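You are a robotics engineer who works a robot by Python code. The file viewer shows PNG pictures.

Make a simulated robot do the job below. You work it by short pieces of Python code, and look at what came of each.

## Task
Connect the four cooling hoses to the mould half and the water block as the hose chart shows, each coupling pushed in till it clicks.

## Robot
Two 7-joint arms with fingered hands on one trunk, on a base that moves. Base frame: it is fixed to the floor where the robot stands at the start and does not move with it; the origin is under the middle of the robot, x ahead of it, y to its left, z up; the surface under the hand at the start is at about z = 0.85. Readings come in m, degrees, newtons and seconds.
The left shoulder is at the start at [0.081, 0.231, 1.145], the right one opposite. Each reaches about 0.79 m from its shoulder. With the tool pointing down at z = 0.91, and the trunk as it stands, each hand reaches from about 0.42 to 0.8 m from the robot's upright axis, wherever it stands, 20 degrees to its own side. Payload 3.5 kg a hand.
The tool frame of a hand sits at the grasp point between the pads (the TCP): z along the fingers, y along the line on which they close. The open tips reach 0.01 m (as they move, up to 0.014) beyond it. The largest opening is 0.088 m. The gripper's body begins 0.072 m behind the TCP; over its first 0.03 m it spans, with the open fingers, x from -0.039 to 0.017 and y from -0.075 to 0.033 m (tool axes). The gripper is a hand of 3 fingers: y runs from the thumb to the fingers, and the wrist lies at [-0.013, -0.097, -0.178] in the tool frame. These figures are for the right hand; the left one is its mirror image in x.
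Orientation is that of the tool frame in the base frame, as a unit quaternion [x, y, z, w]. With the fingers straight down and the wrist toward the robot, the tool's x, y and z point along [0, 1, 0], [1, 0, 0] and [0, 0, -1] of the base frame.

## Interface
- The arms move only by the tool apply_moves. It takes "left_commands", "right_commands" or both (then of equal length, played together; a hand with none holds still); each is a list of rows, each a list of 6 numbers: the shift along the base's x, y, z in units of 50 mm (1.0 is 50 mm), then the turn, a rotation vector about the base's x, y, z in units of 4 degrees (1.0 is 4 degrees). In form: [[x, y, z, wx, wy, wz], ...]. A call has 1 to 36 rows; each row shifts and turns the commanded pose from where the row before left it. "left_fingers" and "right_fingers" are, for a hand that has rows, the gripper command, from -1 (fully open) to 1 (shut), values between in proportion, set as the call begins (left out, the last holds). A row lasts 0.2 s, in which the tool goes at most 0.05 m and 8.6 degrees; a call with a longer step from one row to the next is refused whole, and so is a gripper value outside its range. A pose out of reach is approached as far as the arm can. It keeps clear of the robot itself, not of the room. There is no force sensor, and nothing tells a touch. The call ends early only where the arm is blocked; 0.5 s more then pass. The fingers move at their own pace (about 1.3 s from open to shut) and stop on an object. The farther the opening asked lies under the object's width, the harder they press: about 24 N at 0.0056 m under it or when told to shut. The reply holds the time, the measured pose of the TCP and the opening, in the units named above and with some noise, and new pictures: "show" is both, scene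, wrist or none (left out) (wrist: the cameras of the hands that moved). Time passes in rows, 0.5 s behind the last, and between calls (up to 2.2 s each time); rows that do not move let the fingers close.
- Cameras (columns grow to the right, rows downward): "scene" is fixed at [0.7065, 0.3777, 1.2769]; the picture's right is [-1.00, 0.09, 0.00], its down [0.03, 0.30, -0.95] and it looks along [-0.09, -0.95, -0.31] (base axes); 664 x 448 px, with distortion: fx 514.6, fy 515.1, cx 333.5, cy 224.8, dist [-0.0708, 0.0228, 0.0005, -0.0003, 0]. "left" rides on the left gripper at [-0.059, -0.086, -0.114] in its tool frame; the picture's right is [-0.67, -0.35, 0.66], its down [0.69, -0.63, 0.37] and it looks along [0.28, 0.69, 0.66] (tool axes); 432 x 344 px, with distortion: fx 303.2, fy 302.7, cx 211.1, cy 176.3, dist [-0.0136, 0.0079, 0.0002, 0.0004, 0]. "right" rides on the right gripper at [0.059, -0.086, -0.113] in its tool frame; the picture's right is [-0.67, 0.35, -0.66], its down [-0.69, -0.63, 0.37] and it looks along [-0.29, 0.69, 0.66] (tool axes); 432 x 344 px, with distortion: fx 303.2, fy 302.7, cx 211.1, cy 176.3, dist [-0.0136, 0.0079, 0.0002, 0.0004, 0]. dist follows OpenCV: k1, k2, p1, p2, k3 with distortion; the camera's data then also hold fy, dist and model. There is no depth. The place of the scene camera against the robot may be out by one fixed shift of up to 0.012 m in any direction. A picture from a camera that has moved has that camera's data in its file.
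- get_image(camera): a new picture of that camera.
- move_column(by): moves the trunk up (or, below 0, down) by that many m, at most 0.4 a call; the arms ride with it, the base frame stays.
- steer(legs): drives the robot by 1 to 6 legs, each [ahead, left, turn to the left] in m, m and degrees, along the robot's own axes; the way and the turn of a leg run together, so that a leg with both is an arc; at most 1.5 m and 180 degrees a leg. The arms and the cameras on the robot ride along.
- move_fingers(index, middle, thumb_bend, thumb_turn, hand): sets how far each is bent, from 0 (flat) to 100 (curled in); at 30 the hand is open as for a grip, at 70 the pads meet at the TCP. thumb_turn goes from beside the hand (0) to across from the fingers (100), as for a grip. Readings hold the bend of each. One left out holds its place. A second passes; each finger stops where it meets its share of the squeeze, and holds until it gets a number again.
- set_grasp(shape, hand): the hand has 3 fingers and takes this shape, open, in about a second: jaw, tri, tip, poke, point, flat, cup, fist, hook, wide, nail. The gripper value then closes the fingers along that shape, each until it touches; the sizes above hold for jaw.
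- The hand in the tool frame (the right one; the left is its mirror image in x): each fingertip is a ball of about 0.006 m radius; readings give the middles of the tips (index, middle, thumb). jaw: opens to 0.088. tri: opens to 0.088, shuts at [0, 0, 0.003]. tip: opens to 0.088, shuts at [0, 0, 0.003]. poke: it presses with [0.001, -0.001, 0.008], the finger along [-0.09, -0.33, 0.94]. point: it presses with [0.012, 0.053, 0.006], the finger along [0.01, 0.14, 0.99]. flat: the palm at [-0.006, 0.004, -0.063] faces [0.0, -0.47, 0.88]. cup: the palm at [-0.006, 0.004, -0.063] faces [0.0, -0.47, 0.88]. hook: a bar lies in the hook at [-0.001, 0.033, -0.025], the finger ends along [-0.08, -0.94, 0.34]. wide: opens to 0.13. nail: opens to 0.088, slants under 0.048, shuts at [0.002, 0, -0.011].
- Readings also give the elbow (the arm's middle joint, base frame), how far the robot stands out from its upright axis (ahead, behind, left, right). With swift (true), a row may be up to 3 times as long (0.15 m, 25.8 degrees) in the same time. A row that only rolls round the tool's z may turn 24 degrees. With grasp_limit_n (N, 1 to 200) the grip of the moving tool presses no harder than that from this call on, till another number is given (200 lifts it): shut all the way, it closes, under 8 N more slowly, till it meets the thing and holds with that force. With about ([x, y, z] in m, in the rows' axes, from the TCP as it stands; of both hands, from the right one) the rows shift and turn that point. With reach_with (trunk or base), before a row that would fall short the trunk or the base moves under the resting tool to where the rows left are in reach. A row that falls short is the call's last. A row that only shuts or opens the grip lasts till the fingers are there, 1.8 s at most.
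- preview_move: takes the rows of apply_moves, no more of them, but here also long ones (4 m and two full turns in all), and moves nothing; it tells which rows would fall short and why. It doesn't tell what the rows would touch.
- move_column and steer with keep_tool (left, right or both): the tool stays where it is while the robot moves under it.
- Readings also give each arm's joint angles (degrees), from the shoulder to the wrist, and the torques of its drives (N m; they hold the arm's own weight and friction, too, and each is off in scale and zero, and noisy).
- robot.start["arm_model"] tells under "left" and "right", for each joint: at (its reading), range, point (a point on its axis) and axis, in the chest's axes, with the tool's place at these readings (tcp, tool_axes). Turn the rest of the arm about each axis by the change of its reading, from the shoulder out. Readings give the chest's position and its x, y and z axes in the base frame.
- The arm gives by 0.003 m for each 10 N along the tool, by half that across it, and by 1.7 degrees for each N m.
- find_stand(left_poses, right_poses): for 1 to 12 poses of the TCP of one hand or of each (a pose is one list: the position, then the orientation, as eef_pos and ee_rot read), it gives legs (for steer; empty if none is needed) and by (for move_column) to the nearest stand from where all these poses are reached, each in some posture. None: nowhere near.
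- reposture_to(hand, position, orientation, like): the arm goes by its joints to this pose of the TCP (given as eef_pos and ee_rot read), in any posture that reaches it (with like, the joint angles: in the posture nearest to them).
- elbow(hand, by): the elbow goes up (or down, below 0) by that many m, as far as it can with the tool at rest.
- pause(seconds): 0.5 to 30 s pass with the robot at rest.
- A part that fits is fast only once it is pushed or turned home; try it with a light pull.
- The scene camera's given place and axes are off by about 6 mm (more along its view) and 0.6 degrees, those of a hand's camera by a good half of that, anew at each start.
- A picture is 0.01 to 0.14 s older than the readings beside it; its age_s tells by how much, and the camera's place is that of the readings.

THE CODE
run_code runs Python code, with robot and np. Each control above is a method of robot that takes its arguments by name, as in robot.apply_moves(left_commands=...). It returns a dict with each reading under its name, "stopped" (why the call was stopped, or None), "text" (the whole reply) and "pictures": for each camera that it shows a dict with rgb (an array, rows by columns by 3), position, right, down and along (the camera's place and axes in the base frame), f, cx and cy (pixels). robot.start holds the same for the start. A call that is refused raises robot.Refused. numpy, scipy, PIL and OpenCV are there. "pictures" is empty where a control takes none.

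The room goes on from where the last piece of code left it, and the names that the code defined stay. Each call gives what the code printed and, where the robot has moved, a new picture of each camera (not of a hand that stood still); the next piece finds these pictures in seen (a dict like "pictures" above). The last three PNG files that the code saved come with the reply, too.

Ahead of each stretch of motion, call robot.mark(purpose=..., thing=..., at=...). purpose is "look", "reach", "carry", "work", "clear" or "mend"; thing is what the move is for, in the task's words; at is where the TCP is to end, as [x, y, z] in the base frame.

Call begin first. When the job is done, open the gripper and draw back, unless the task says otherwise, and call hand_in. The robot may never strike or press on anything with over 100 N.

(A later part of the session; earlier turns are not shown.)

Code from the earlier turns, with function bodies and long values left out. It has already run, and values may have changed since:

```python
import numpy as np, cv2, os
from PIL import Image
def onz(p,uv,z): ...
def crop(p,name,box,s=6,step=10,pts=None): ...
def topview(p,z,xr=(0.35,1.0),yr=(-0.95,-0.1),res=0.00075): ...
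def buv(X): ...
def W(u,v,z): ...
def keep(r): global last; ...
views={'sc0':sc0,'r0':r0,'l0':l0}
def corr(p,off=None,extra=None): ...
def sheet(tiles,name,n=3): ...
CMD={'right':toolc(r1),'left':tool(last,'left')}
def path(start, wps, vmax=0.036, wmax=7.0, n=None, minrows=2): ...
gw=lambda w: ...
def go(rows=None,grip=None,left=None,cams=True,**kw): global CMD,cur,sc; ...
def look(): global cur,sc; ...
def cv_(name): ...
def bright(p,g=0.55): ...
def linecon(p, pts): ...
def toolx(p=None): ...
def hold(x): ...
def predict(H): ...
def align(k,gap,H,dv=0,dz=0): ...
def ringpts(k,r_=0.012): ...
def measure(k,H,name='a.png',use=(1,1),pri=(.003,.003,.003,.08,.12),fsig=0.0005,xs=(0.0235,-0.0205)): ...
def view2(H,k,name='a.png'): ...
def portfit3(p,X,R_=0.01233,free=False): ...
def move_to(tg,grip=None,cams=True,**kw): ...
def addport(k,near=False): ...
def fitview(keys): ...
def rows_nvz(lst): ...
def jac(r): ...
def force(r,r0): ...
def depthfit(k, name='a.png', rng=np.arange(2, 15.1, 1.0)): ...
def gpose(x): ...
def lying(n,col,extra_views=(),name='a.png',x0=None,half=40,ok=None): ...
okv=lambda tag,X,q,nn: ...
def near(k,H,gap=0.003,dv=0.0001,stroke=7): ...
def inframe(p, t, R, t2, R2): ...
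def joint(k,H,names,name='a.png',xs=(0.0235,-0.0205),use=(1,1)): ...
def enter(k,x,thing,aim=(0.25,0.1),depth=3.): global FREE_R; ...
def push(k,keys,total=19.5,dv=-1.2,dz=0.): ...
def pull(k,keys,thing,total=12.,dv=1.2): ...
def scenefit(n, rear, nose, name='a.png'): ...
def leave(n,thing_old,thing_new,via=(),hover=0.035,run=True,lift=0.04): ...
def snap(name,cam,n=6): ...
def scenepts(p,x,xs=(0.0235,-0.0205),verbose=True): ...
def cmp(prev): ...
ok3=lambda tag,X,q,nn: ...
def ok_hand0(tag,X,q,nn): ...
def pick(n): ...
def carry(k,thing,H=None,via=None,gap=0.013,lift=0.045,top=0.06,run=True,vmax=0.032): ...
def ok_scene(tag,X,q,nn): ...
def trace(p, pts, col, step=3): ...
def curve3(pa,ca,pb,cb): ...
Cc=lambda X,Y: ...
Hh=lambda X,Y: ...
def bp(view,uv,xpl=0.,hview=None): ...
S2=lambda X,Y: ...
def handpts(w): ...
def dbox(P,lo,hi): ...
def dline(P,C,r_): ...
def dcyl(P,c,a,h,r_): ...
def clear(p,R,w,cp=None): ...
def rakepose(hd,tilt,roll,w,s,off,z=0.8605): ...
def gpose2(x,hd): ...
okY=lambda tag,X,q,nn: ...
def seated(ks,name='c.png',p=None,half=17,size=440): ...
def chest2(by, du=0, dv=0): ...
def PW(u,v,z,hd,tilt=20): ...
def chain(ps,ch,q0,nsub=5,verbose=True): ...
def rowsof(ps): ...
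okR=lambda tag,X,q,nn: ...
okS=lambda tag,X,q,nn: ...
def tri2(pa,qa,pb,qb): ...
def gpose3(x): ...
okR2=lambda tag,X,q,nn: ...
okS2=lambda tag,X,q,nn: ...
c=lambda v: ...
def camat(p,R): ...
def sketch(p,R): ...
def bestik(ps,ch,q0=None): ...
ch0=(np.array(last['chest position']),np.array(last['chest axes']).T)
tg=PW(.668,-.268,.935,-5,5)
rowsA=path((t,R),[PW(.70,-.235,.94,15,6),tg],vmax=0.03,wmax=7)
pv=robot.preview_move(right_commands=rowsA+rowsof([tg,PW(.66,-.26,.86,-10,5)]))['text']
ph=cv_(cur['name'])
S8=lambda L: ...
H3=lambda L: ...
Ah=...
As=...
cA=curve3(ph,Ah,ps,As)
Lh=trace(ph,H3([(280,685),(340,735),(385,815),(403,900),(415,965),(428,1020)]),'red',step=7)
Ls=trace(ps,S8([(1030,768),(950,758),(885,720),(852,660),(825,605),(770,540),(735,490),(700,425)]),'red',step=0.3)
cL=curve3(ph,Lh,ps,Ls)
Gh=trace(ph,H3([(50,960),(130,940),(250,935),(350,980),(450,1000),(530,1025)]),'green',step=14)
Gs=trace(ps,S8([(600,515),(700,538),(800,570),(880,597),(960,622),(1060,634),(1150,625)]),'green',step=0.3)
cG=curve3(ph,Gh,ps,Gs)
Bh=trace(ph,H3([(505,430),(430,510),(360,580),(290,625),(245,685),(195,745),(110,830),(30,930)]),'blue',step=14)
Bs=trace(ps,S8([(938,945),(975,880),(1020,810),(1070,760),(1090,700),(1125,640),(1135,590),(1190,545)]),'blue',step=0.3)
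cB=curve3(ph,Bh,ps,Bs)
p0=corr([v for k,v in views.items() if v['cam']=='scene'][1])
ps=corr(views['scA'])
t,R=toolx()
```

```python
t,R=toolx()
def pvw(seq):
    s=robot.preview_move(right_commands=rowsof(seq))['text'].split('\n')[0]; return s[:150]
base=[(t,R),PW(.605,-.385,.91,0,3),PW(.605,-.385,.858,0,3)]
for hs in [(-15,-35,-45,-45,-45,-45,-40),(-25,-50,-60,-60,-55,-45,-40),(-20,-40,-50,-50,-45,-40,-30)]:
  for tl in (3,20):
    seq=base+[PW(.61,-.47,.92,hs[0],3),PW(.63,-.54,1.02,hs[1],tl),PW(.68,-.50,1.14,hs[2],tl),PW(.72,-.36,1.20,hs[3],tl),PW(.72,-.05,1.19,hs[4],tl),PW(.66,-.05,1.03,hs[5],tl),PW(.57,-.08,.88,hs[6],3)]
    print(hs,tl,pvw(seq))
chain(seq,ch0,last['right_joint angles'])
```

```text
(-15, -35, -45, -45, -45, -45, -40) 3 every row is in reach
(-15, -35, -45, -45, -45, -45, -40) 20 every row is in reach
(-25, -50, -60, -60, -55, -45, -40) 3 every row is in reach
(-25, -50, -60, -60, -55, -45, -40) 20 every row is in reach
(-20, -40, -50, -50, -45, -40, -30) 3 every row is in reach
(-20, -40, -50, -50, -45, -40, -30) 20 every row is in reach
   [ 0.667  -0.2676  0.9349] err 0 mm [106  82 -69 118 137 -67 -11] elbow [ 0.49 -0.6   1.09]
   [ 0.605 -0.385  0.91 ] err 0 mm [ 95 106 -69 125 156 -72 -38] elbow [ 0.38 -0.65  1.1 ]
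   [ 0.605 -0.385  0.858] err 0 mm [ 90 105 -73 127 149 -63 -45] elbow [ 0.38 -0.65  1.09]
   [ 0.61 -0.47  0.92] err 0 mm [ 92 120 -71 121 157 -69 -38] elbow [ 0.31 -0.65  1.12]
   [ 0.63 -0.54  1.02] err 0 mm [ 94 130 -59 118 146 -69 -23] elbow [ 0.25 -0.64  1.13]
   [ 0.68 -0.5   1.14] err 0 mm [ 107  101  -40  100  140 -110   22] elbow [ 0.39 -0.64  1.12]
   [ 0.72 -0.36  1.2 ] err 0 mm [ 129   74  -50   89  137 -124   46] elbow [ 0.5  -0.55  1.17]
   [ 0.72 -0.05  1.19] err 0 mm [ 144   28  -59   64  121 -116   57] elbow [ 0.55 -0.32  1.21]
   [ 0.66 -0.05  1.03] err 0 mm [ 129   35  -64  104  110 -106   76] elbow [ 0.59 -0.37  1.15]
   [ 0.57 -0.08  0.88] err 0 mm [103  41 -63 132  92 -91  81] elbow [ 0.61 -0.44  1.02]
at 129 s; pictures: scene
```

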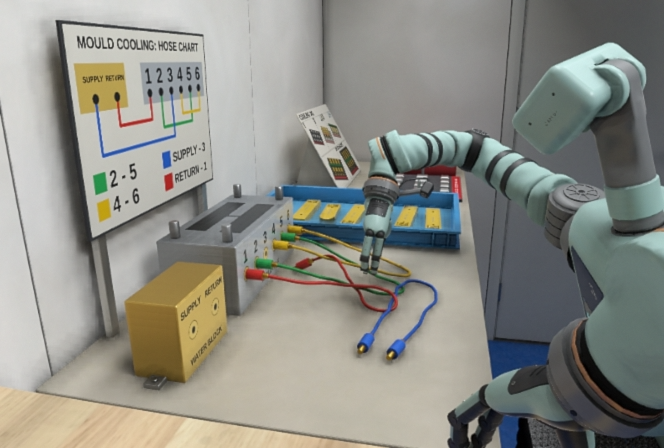

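```python
t,R=toolx(); CMD['right']=(t,R)
tg=PW(.602,-.388,.895,0,3)
rowsA=path((t,R),[PW(.615,-.36,.925,-2,3),tg],vmax=0.032,wmax=7)
pv=robot.preview_move(right_commands=rowsA+rowsof([tg,PW(.602,-.388,.858,0,3)]))['text']; print(len(rowsA),pv)
if pv.startswith('every'):
    robot.mark(purpose='reach',thing='blue hose (to lift it out of the red loop)',at=list(map(float,W(.602,-.388,.86))))
    r=go(rowsA); fitview([])
    Image.fromarray(cur['rgb']).resize((1296,1032),Image.BICUBIC).save('a.png')
    crop(snap('scB','scene',16),'b.png',(370,240,460,330),12)
```

```text
6 every row is in reach
right fingertips at the last pose, as now bent (base frame): [[0.459, -0.532, 0.855], [0.472, -0.536, 0.855], [0.453, -0.567, 0.855]]
r65 t 130.2 stopped None uvz [ 0.6017 -0.3893  0.8943] err mm [-0.3 -1.3 -0.7] deg [ 0.11 -0.02 -0.16] w 0.0204
  tips [[0.0049, 0.0166, 0.0025], [-0.0087, 0.0167, 0.0045], [-0.0001, -0.0183, 0.0026]] q [91.1, 107.1, -67.1, 126.2, 154.5, -69.5, -40.5] tau [6.5, 3.73, 5.46, -1.68, 0.19, 0.15, 0.05]
view fix mm [ 0.4   0.48 -0.09] cost 0.0
at 130 s; pictures: scene, right, a.png, b.png
```

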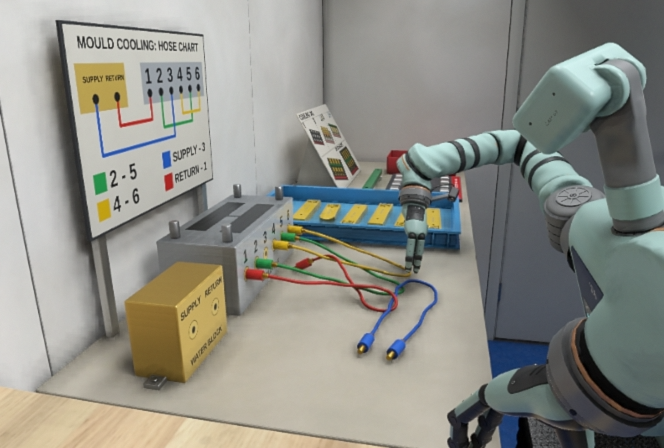

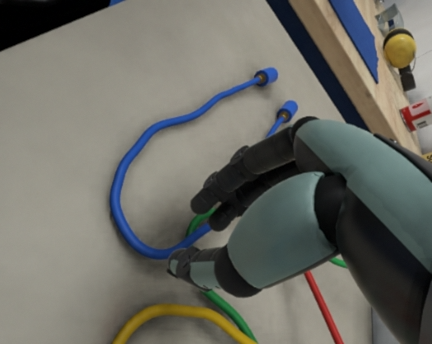

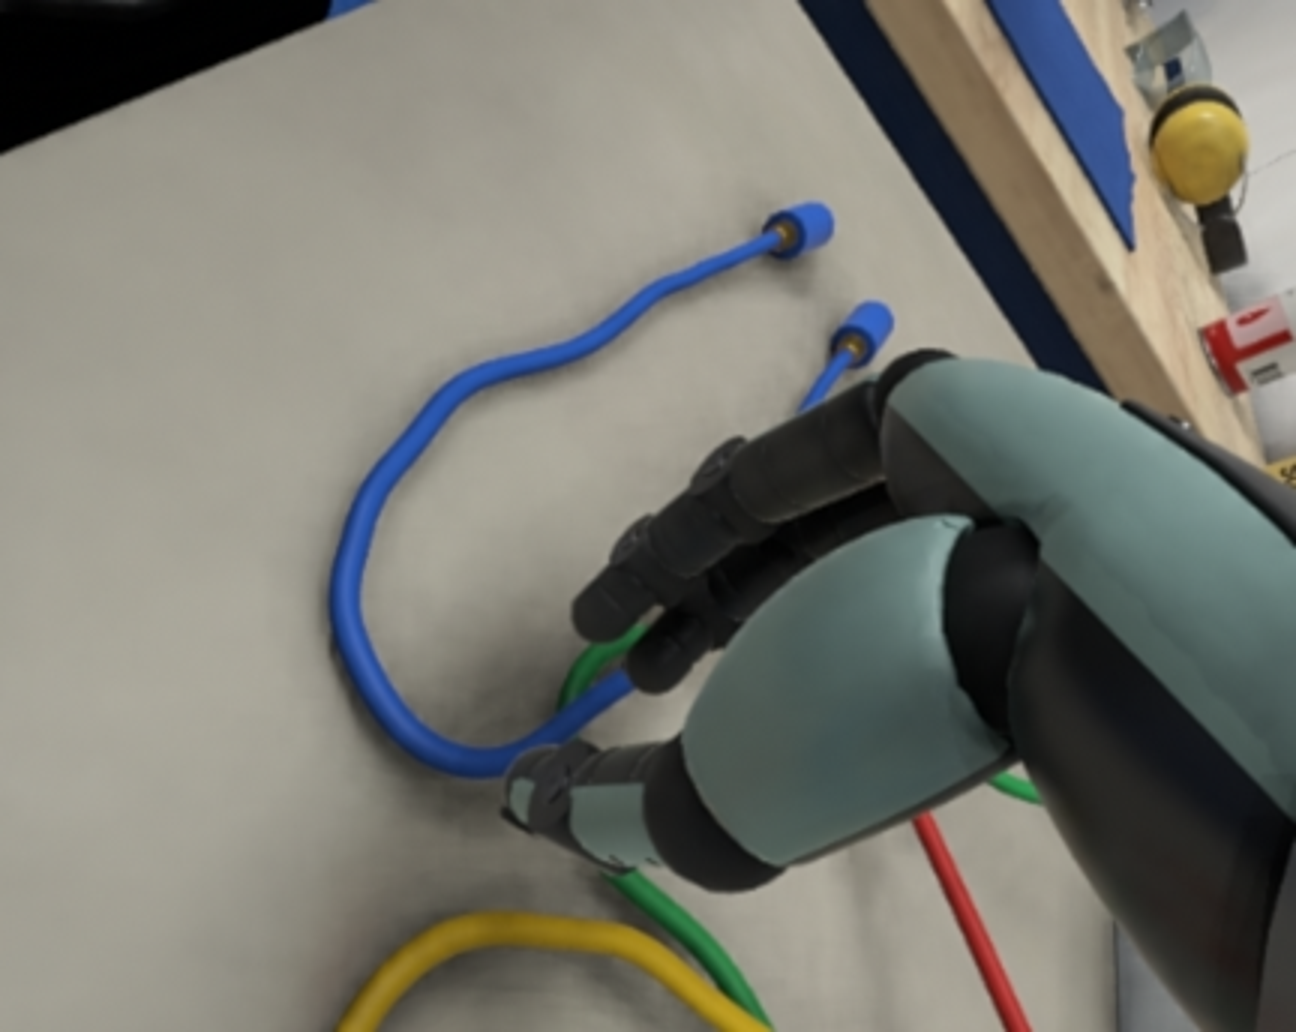

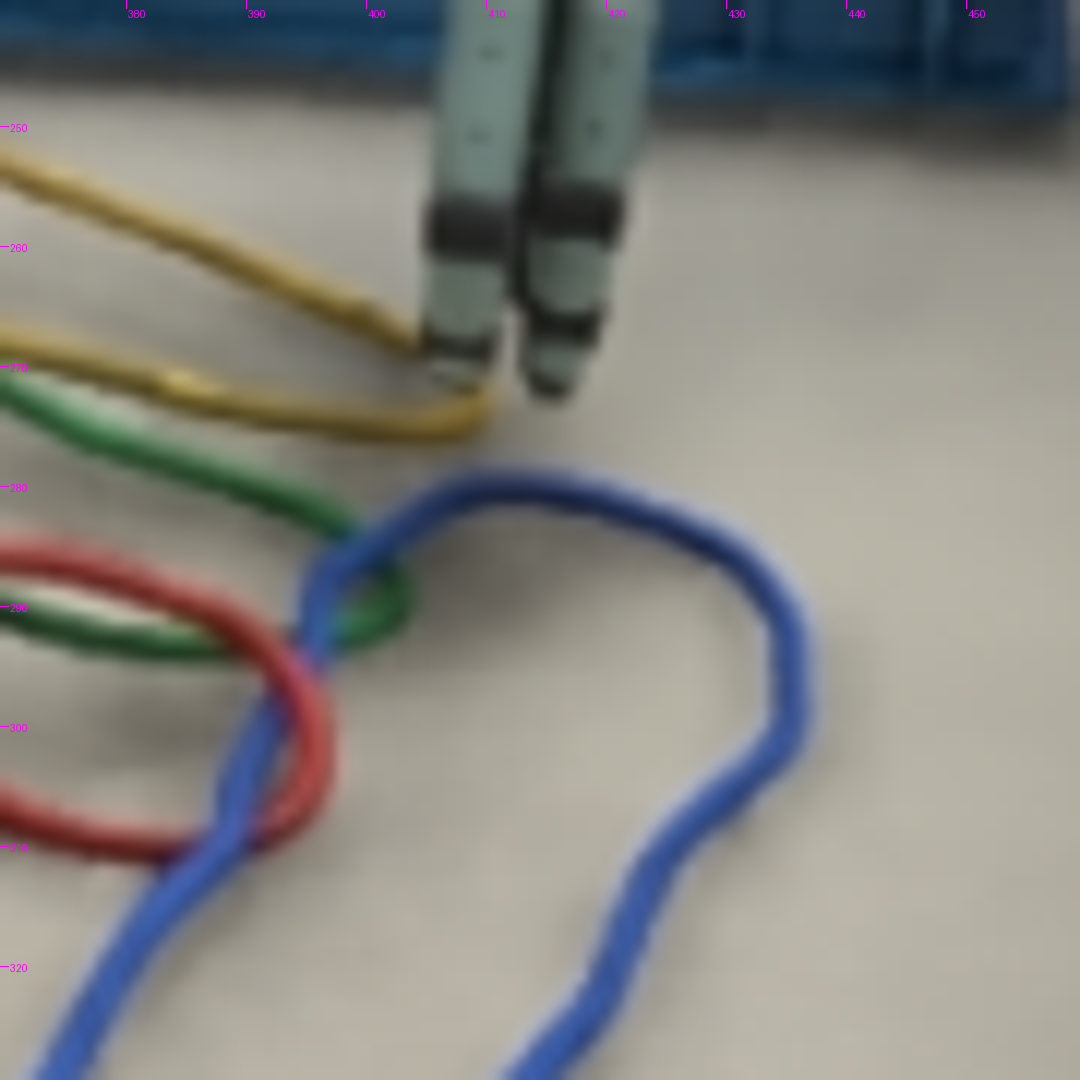

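```python
ph=cv_(cur['name']); ps=corr(views['scB'])
Bh=trace(ph,H3([(450,395),(385,475),(348,570),(352,650),(400,725),(465,762),(530,745),(580,712),(615,688)]),'blue',step=6)
Bs=trace(ps,[(370+x/12-.5,240+y/12-.5) for x,y in [(315,640),(325,580),(380,540),(450,500),(520,488),(600,500),(700,538),(770,590),(795,680),(775,760),(720,810)]],'blue',step=0.3)
cB=curve3(ph,Bh,ps,Bs); print(np.round(cB,4))
for z in (0.855,0.86): print(z,np.round([buv(onz(ph,q,z))[:2] for q in Bh[14:28]],4).tolist())
```

```text
[[ 0.5557 -0.3296  0.858   0.0579]
 [ 0.5558 -0.3346  0.8574  0.0225]
 [ 0.556  -0.3408  0.8585  0.1068]
 [ 0.5564 -0.345   0.8575  0.0941]
 [ 0.5565 -0.3499  0.8573  0.0876]
 [ 0.5569 -0.3534  0.8557  0.1215]
 [ 0.5573 -0.3576  0.855   0.152 ]
 [ 0.5579 -0.3623  0.8553  0.1351]
 [ 0.5592 -0.3662  0.8551  0.1345]
 [ 0.5606 -0.3701  0.855   0.1188]
 [ 0.5621 -0.3738  0.8551  0.08  ]
 [ 0.5635 -0.3775  0.8553  0.0942]
 [ 0.5653 -0.3806  0.8549  0.178 ]
 [ 0.5673 -0.384   0.8555  0.1655]
 [ 0.5696 -0.3867  0.8556  0.1405]
 [ 0.5723 -0.3886  0.8551  0.2172]
 [ 0.5748 -0.3908  0.8556  0.0892]
 [ 0.5777 -0.3922  0.8555  0.1333]
 [ 0.5806 -0.3935  0.8556  0.227 ]
 [ 0.5834 -0.395   0.8568  0.2133]
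 [ 0.5866 -0.3959  0.8574  0.2351]
 [ 0.5901 -0.3962  0.8572  0.1865]
 [ 0.5934 -0.3967  0.8582  0.2312]
 [ 0.5969 -0.3964  0.8585  0.1924]
 [ 0.6005 -0.3952  0.8582  0.1949]
 [ 0.6035 -0.3941  0.8588  0.0126]
 [ 0.6067 -0.3921  0.859   0.1809]
 [ 0.6096 -0.3894  0.8595  0.0986]
 [ 0.6115 -0.3857  0.8601  0.1191]
 [ 0.614  -0.3817  0.86    0.1341]
 [ 0.6171 -0.3773  0.8593  0.113 ]
 [ 0.6187 -0.3735  0.8601  0.1454]
 [ 0.6204 -0.369   0.8602  0.1133]
 [ 0.6222 -0.3645  0.8605  0.1113]
 [ 0.6242 -0.3599  0.861   0.0564]]
0.855 [[0.5697, -0.3863], [0.5723, -0.3885], [0.575, -0.3904], [0.5778, -0.3919], [0.5808, -0.3932], [0.584, -0.3941], [0.5874, -0.3947], [0.5909, -0.3951], [0.5946, -0.395], [0.5983, -0.3946], [0.6018, -0.3935], [0.6052, -0.392], [0.6086, -0.3898], [0.6118, -0.3867]]
0.86 [[0.5686, -0.3893], [0.5711, -0.3914], [0.5737, -0.3932], [0.5765, -0.3947], [0.5794, -0.3959], [0.5825, -0.3968], [0.5857, -0.3973], [0.5892, -0.3977], [0.5927, -0.3977], [0.5963, -0.3972], [0.5997, -0.3962], [0.603, -0.3948], [0.6062, -0.3926], [0.6094, -0.3897]]
at 130 s; pictures: none, as the robot has not moved
```

```python
tg=PW(.5915,-.3960,.8617,0,2)
r=move_to(tg,vmax=0.014); fitview([]); print(buv(toolx()[0]),'force',force(last,views['r65']['r']))
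sheet([np.array(Image.fromarray(cur['rgb']).crop((130,160,270,300)).resize((600,600),Image.BICUBIC)),np.array(Image.fromarray(bright(sc,.7)['rgb']).crop((390,250,440,300)).resize((600,600),Image.BICUBIC))],'a.png',2)
```

```text
r66 t 131.4 stopped None uvz [ 0.591  -0.3948  0.8619] err mm [-0.5  1.2  0.2] deg [-0.11  0.12 -0.11] w 0.0204
  tips [[0.0049, 0.0166, 0.0025], [-0.0087, 0.0167, 0.0045], [-0.0001, -0.0183, 0.0026]] q [86.8, 108.3, -69.4, 128.5, 151.5, -64.8, -45.1] tau [5.43, 4.98, 5.11, -1.09, 0.33, 0.16, 0.01]
view fix mm [ 0.05 -0.3  -0.12] cost 0.0
[ 0.5908 -0.3947  0.8621] force [-0.9  0.4 -0.3]
at 131 s; pictures: scene, right, a.png
```

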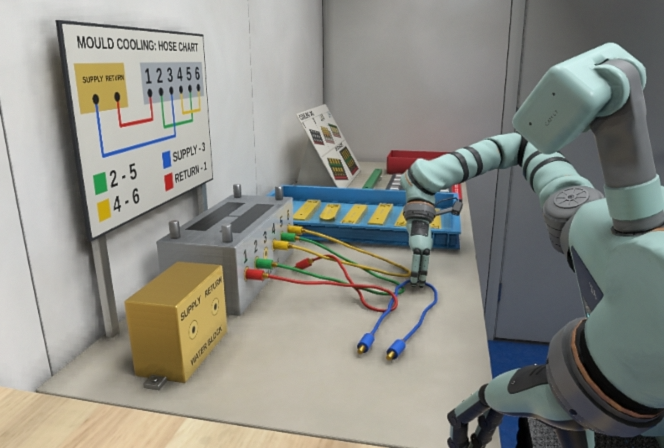

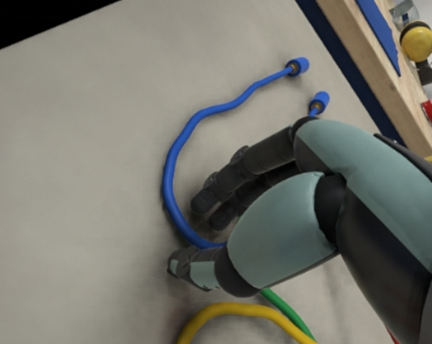

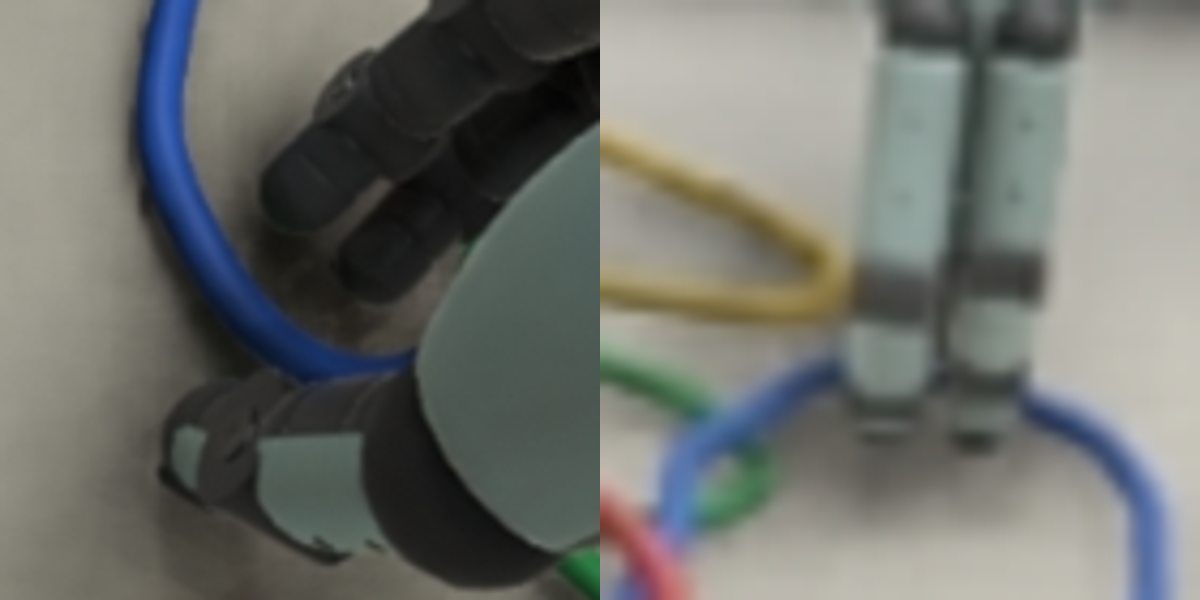

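```python
r=go([[0]*6],grip=gw(0.0008)); fitview([])
print(gw(0.0008))
c1=np.array(Image.fromarray(cur['rgb']).crop((130,160,270,300)).resize((600,600),Image.BICUBIC)); c2=np.array(Image.fromarray(bright(sc,.7)['rgb']).crop((390,250,440,300)).resize((600,600),Image.BICUBIC))
sheet([c1,c2],'c.png',2)
```

```text
moving right 54
r67 t 132.7 stopped None uvz [ 0.5908 -0.3947  0.8624] err mm [-0.7  1.3  0.7] deg [-0.11  0.17 -0.11] w 0.0002
  tips [[0.0055, 0.0042, 0.0039], [-0.0099, 0.0029, 0.005], [0.0002, -0.0122, 0.0032]] q [86.8, 108.2, -69.4, 128.5, 151.5, -64.9, -45.0] tau [5.33, 4.27, 5.02, -1.45, 0.13, 0.2, 0.0]
view fix mm [ 0.1  -0.27 -0.04] cost 0.0
0.9818181818181818
at 133 s; pictures: scene, right, c.png
```

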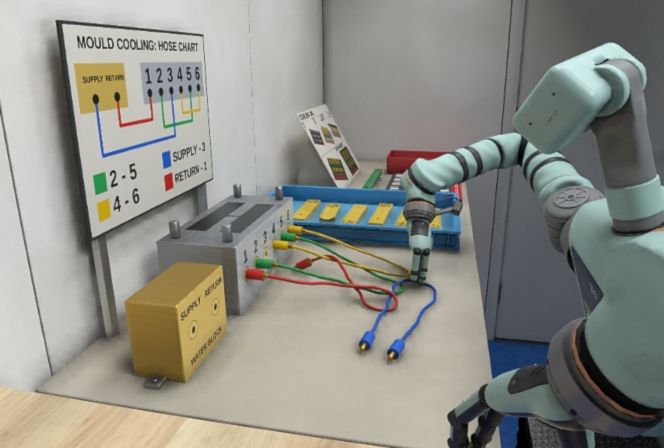

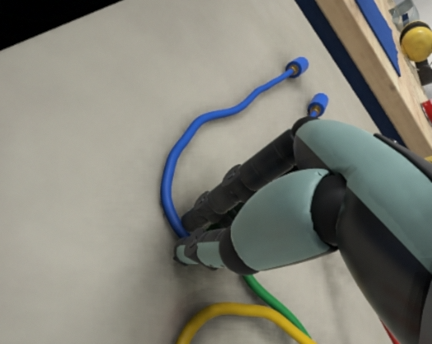

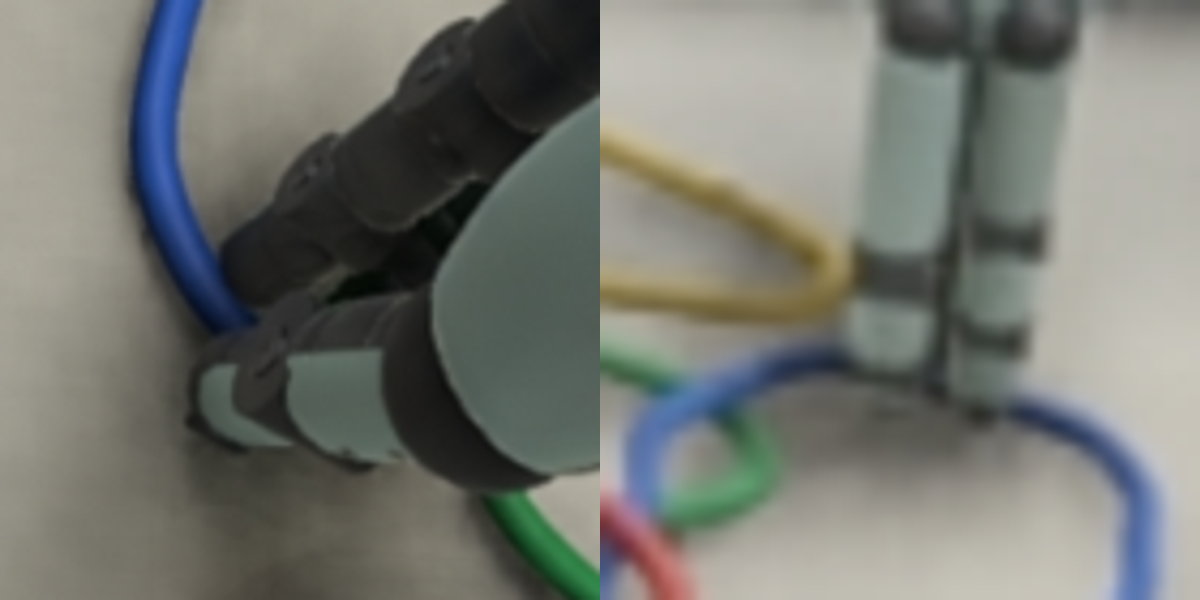

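```python
t,R=toolx(); CMD['right']=(t,R)
seq=[(t,R),PW(.592,-.41,.882,-2,3),PW(.60,-.46,.92,-14,3),PW(.607,-.49,.95,-20,3)]
rest=[PW(.63,-.54,1.02,-35,3),PW(.68,-.50,1.14,-45,3),PW(.72,-.36,1.20,-45,3)]
rowsA=path(seq[0],seq[1:],vmax=0.022,wmax=6)
pv=robot.preview_move(right_commands=rowsA+rowsof([seq[-1]]+rest))['text']; print(len(rowsA),pv.split('\n')[0])
if pv.startswith('every'):
    robot.mark(purpose='work',thing='blue hose (draw it out of the red loop)',at=list(map(float,rest[-1][0])))
    r=go(rowsA); fitview([])
    Image.fromarray(cur['rgb']).resize((1296,1032),Image.BICUBIC).save('a.png')
    crop(sc,'b.png',(270,200,460,350),7)
```

```text
8 every row is in reach
r68 t 135.0 stopped None uvz [ 0.6076 -0.4895  0.9501] err mm [0.6 0.5 0.1] deg [-0.23 -0.17 -0.09] w 0.0002
  tips [[0.0044, 0.0022, 0.0028], [-0.0095, 0.0034, 0.0052], [-0.001, -0.0073, 0.0043]] q [88.9, 122.0, -63.7, 116.7, 163.9, -77.0, -37.2] tau [3.43, 3.9, 5.63, -2.02, 0.2, 0.3, 0.07]
view fix mm [ 0.31  0.24 -0.28] cost 0.0
at 135 s; pictures: scene, right, a.png, b.png
```

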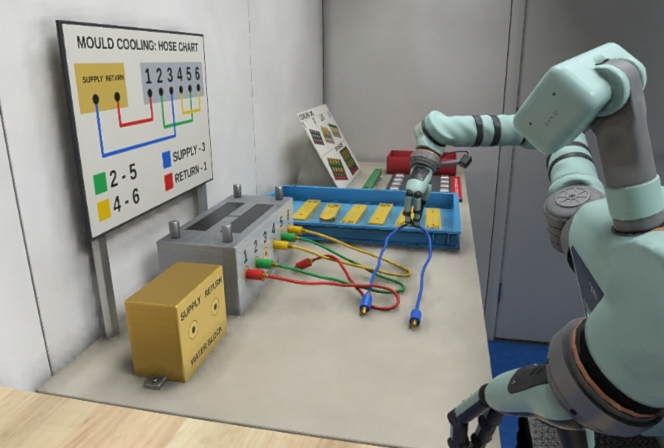

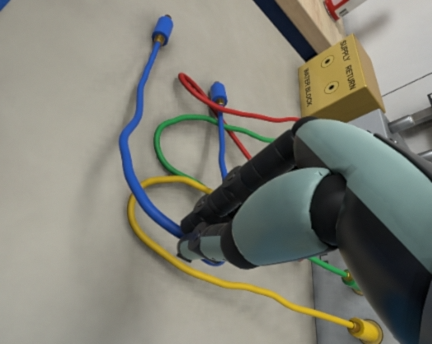

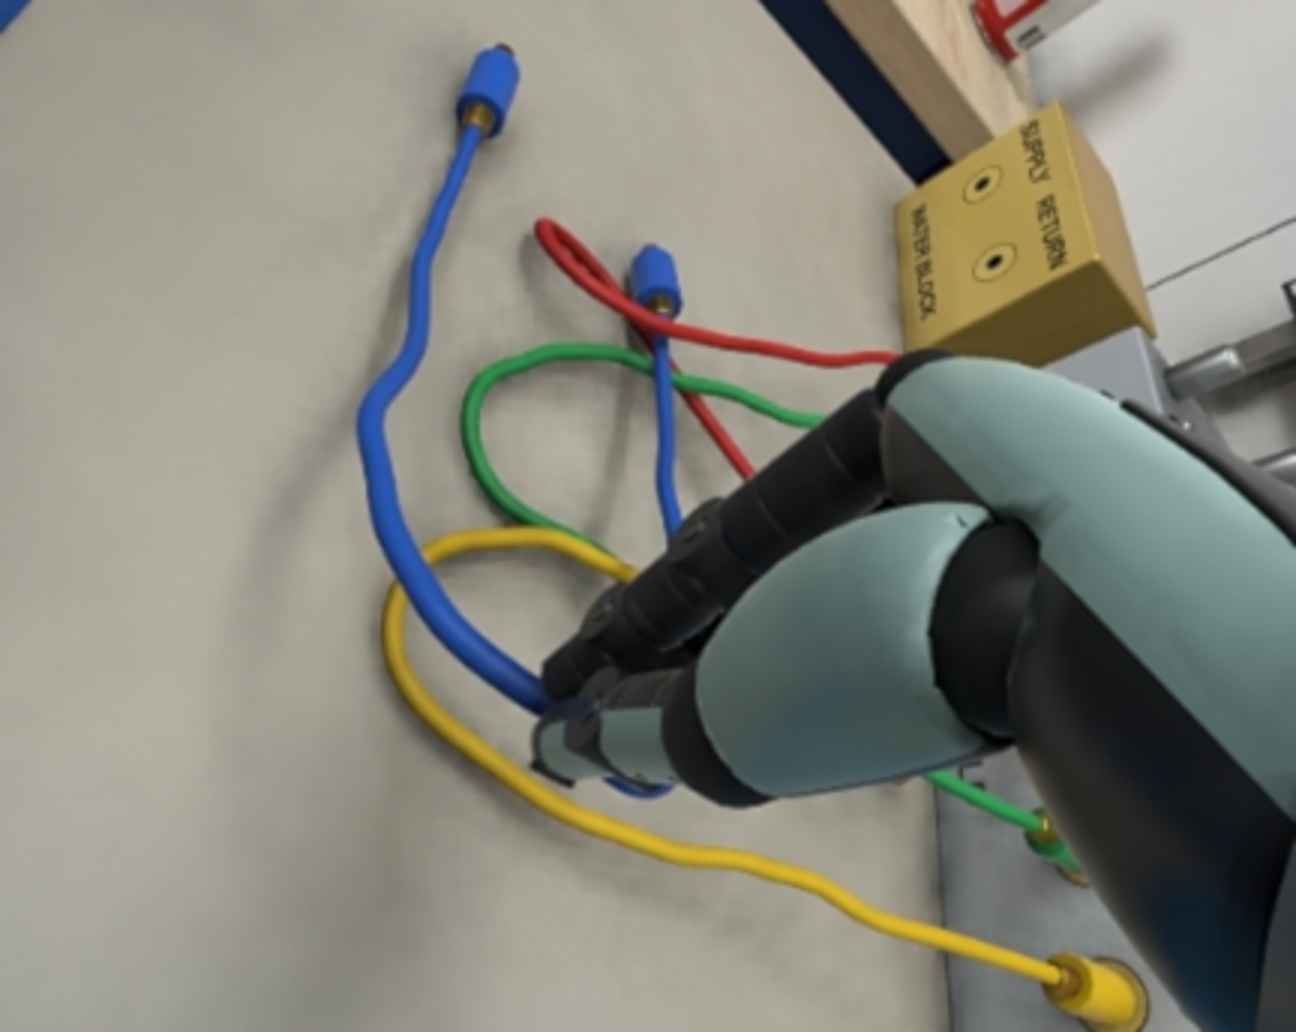

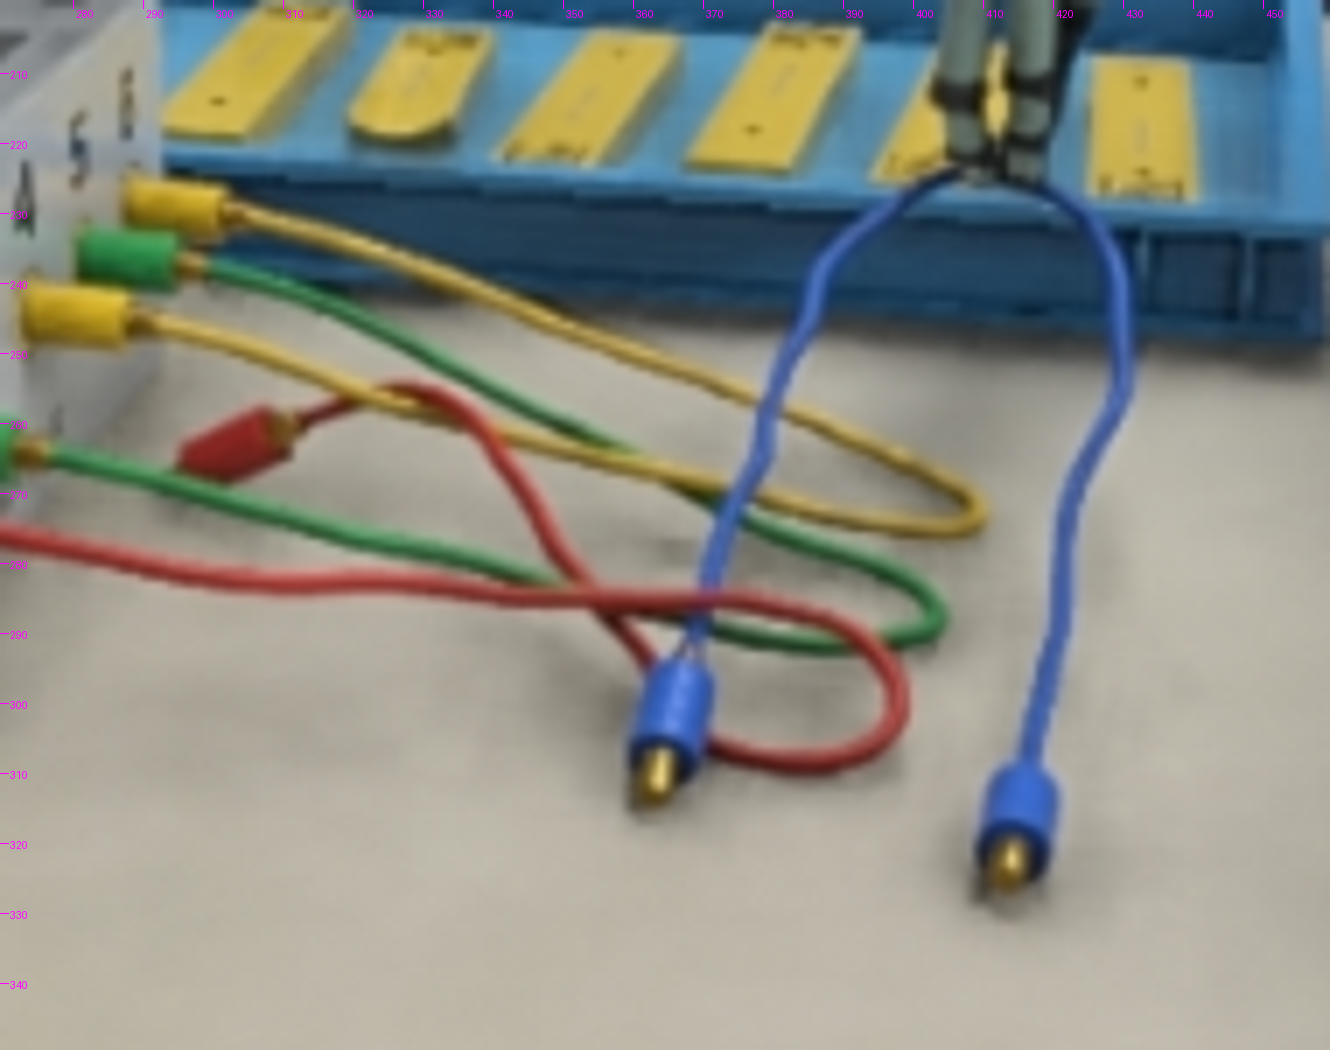

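```python
t,R=toolx(); CMD['right']=(t,R); r0=last
seq=[(t,R),PW(.607,-.545,1.0,-27,3)]
rest=[PW(.64,-.54,1.07,-38,3),PW(.68,-.50,1.14,-45,3),PW(.72,-.36,1.20,-45,3)]
rowsA=path(seq[0],seq[1:],vmax=0.017,wmax=6)
pv=robot.preview_move(right_commands=rowsA+rowsof([seq[-1]]+rest))['text']; print(len(rowsA),pv.split('\n')[0])
if pv.startswith('every'):
    r=go(rowsA); fitview([])
    Image.fromarray(cur['rgb']).resize((1296,1032),Image.BICUBIC).save('a.png')
    crop(sc,'b.png',(270,170,460,340),7)
```

```text
6 every row is in reach
r69 t 136.7 stopped None uvz [ 0.606  -0.5445  0.9978] err mm [-1.   0.5 -2.2] deg [0.31 0.17 0.17] w 0.0002
  tips [[0.0044, 0.0022, 0.0028], [-0.0095, 0.0034, 0.0052], [-0.001, -0.0073, 0.0043]] q [122.6, 122.6, -86.9, 106.3, 164.5, -95.5, -23.4] tau [3.16, -1.43, 5.74, -1.57, 0.14, 0.31, 0.0]
view fix mm [ 0.58 -0.38 -0.28] cost 0.0
at 137 s; pictures: scene, right, a.png, b.png
```

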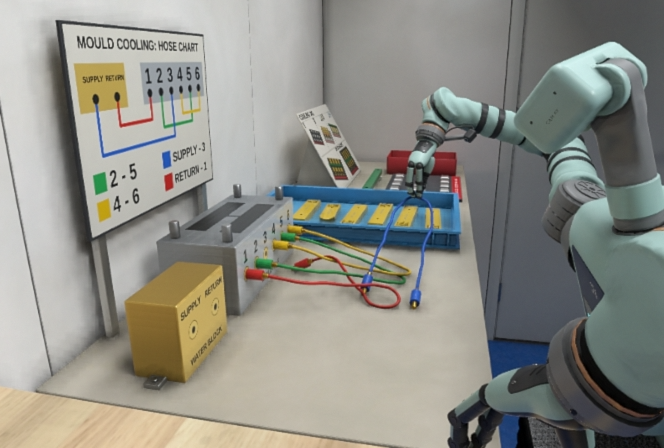

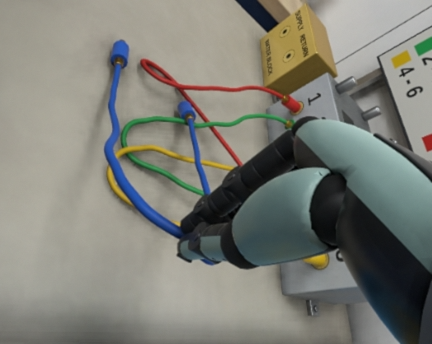

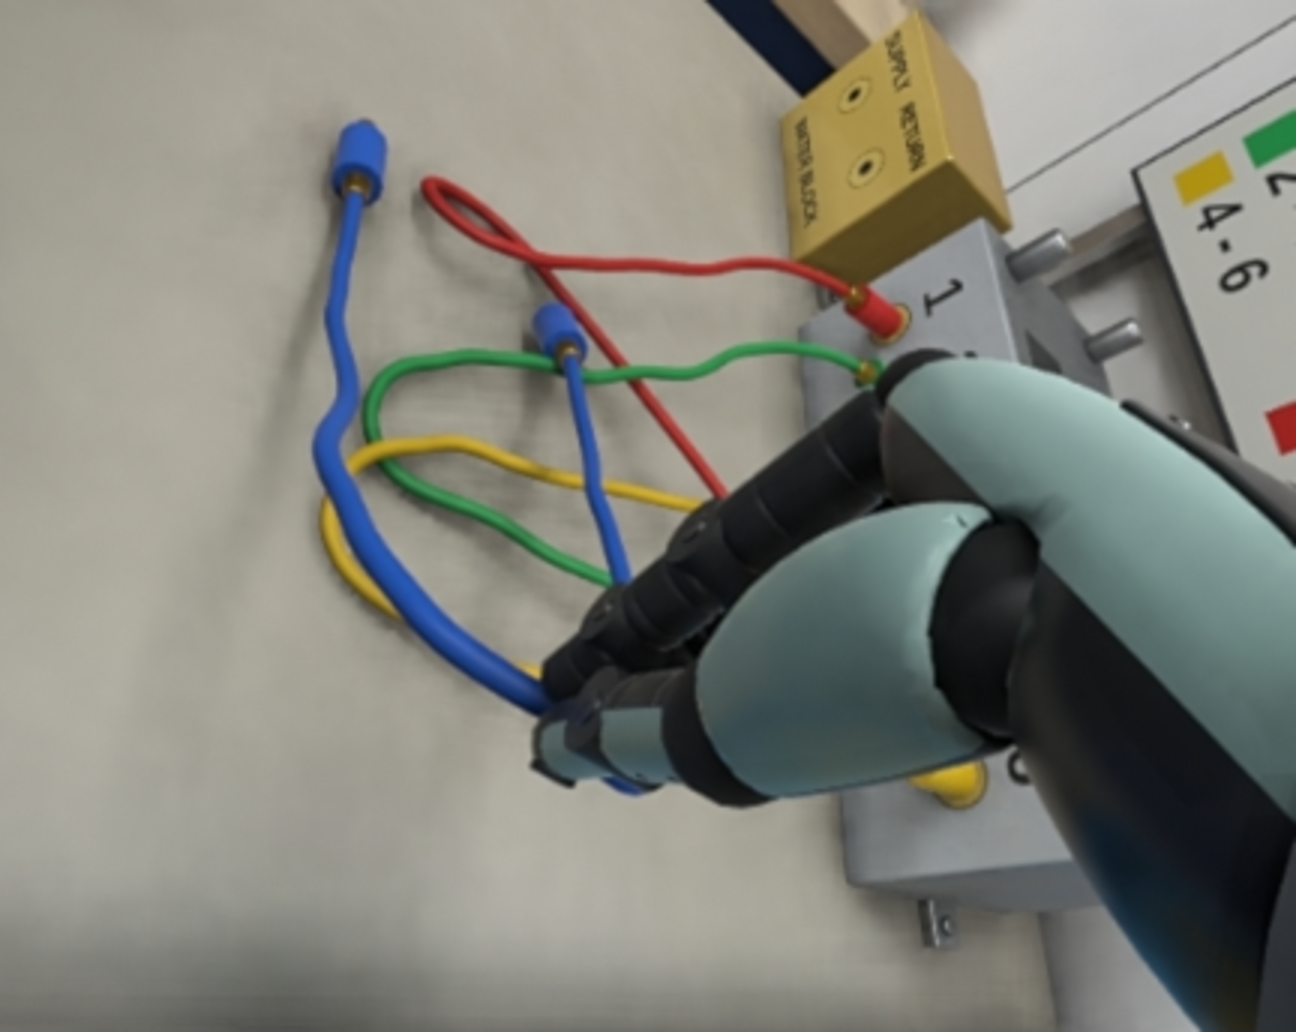

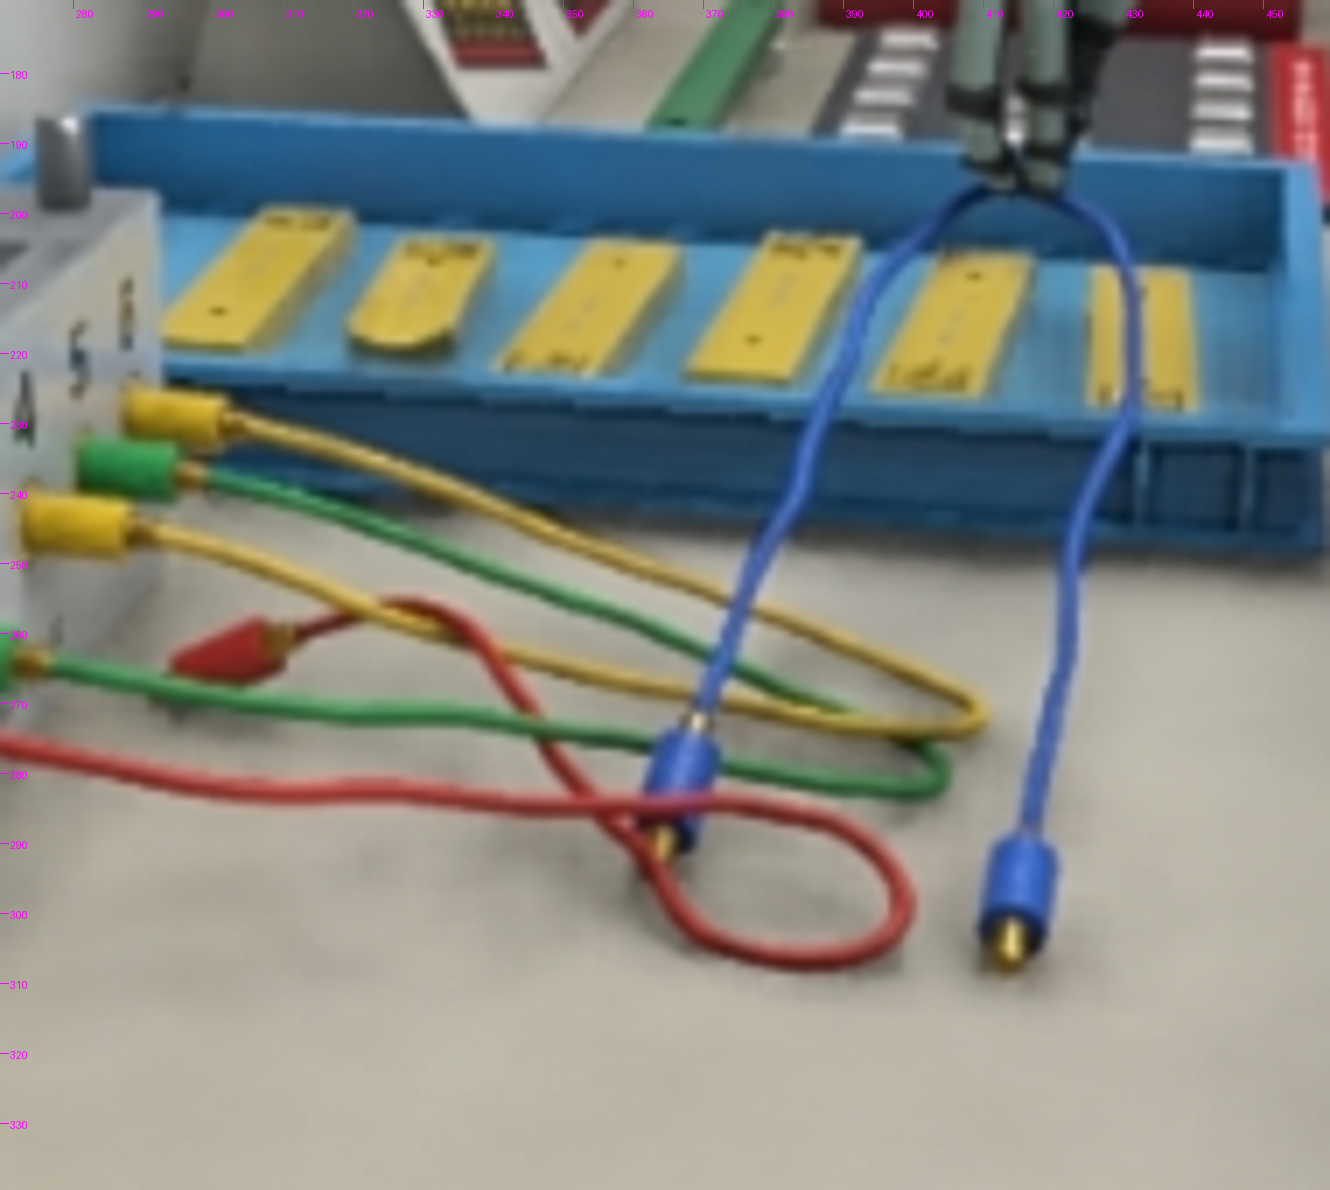

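```python
s_=snap('scC','scene',16); h_=snap('rC','right',12)
sheet([np.array(Image.fromarray(bright(h_,.8)['rgb']).crop((165,85,245,165)).resize((680,680),Image.BICUBIC)),np.array(Image.fromarray(bright(s_,.8)['rgb']).crop((325,250,375,300)).resize((680,680),Image.BICUBIC))],'a.png',2)
ph=cv_(cur['name']); ps=corr(s_)
S7=lambda L:[(270+x/7-.5,170+y/7-.5) for x,y in L]
Gh=trace(ph,H3([(400,368),(470,355),(530,360),(600,375),(690,373),(750,350),(820,352)]),'green',step=12)
Gs=trace(ps,S7([(60,665),(200,695),(330,712),(480,718),(620,738),(760,772),(900,790)]),'green',step=0.3)
print(np.round(curve3(ph,Gh,ps,Gs),3))
Th=trace(ph,H3([(555,285),(600,338),(650,400),(715,485)]),'red',step=7)
Ts=trace(ps,S7([(690,935),(650,860),(590,790),(540,730),(490,655),(430,610),(380,605)]),'red',step=0.3)
print(np.round(curve3(ph,Th,ps,Ts),3))
```

```text
[[ 0.627 -0.381  0.857  1.835]
 [ 0.639 -0.374  0.861  0.227]
 [ 0.651 -0.367  0.865  0.123]
 [ 0.665 -0.362  0.869  0.088]
 [ 0.68  -0.357  0.872  0.215]
 [ 0.696 -0.357  0.874  0.188]
 [ 0.711 -0.352  0.881  0.148]
 [ 0.729 -0.342  0.884  0.132]
 [ 0.745 -0.336  0.89   0.025]
 [ 0.763 -0.323  0.895  0.19 ]
 [ 0.781 -0.308  0.901  0.177]
 [ 0.802 -0.297  0.906  0.146]]
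[[ 0.689 -0.304  0.865  0.145]
 [ 0.695 -0.311  0.868  0.115]
 [ 0.7   -0.32   0.872  0.118]
 [ 0.708 -0.325  0.872  0.139]
 [ 0.715 -0.33   0.873  0.171]
 [ 0.72  -0.338  0.878  0.197]
 [ 0.726 -0.346  0.877  0.2  ]
 [ 0.728 -0.357  0.884  0.182]
 [ 0.735 -0.362  0.885  0.123]
 [ 0.741 -0.369  0.887  0.206]
 [ 0.746 -0.377  0.89   0.052]
 [ 0.751 -0.384  0.893  0.179]
 [ 0.757 -0.39   0.894  0.179]]
at 137 s; pictures: a.png
```

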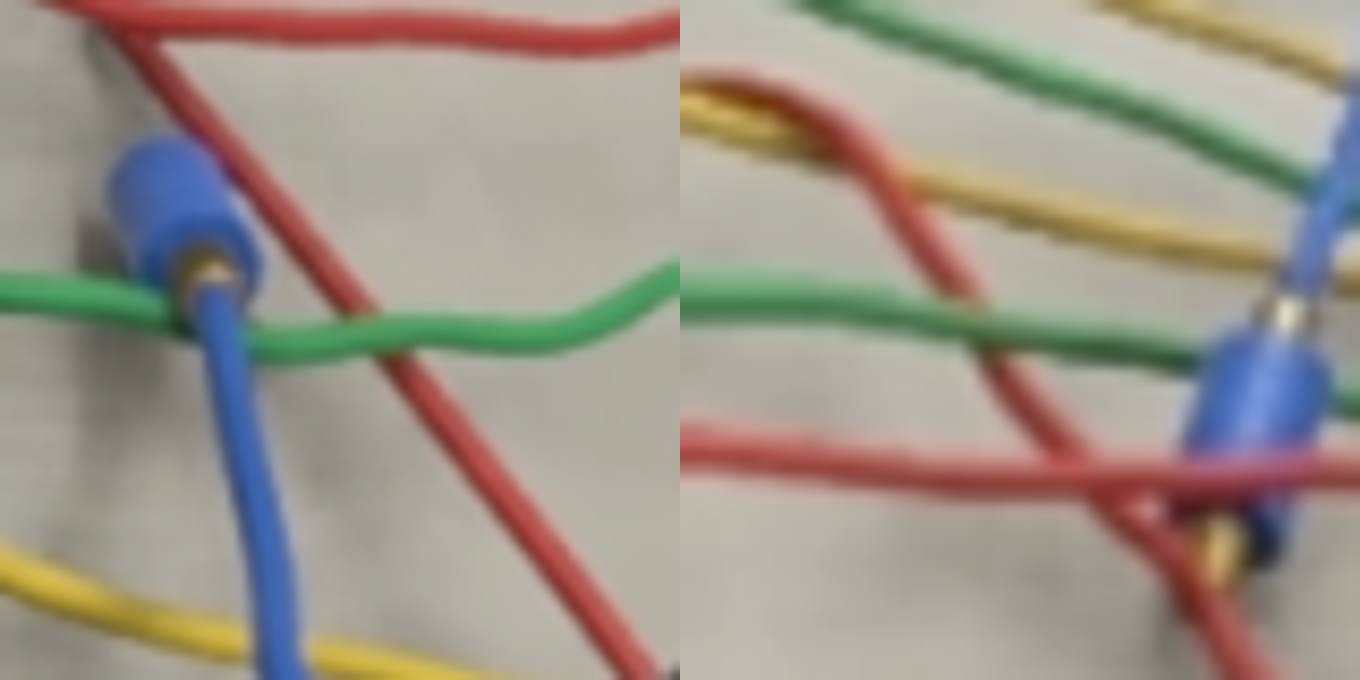

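```python
t,R=toolx(); CMD['right']=(t,R)
seq=[(t,R),PW(.63,-.49,1.06,-34,3),PW(.655,-.43,1.12,-40,3),PW(.675,-.385,1.19,-44,3),PW(.69,-.31,1.215,-48,3),PW(.71,-.14,1.205,-53,3),PW(.73,-.02,1.165,-55,3)]
rest=[PW(.725,-.01,1.12,-55,3),PW(.67,-.035,1.08,-55,3),PW(.59,-.07,1.0,-55,3),PW(.555,-.085,.925,-55,3),PW(.545,-.09,.863,-55,3)]
rowsA=path(seq[0],seq[1:],vmax=0.03,wmax=6)
pv=robot.preview_move(right_commands=rowsA+rowsof([seq[-1]]+rest))['text']; print(len(rowsA),pv.split('\n')[0])
chain(seq+rest,(np.array(last['chest position']),np.array(last['chest axes']).T),last['right_joint angles'])
```

```text
23 right hand would fall short: row 26, 27, 28 (row 26: the arm would meet the robot's body; short by 0.014 m and 0.0 degrees; another posture of the arm reaches the last pose; with reach_with the robot looks for a place from which the rows are in reach)
   [ 0.6062 -0.5443  0.9985] err 0 mm [124 122 -89 106 164 -95 -23] elbow [ 0.29 -0.66  1.09]
   [ 0.63 -0.49  1.06] err 0 mm [129 114 -80 106 160 -97  -1] elbow [ 0.33 -0.65  1.11]
   [ 0.655 -0.43   1.12 ] err 0 mm [ 136  101  -76  101  156 -101   19] elbow [ 0.39 -0.63  1.14]
   [ 0.675 -0.385  1.19 ] err 0 mm [ 145   87  -77   88  157 -110   32] elbow [ 0.44 -0.59  1.18]
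   [ 0.69  -0.31   1.215] err 0 mm [ 149   74  -78   83  153 -108   42] elbow [ 0.47 -0.54  1.22]
   [ 0.71  -0.14   1.205] err 0 mm [153  49 -82  73 143 -98  55] elbow [ 0.51 -0.42  1.25]
   [ 0.73  -0.02   1.165] err 0 mm [152  28 -84  57 137 -92  57] elbow [ 0.53 -0.31  1.24]
   [ 0.725 -0.01   1.12 ] err 0 mm [150  30 -86  67 132 -85  61] elbow [ 0.54 -0.32  1.23]
   [ 0.67  -0.035  1.08 ] err 0 mm [151  39 -88  91 126 -79  74] elbow [ 0.53 -0.37  1.24]
   [ 0.59 -0.07  1.  ] err 0 mm [153  46 -91 120 114 -71  95] elbow [ 0.52 -0.41  1.25]
   [ 0.555 -0.085  0.925] err 0 mm [150  43 -95 134  98 -69 114] elbow [ 0.53 -0.39  1.23]
   [ 0.545 -0.09   0.863] err 0 mm [ 144   37 -100  138   84  -72  127] elbow [ 0.56 -0.37  1.2 ]
at 137 s; pictures: scene
```

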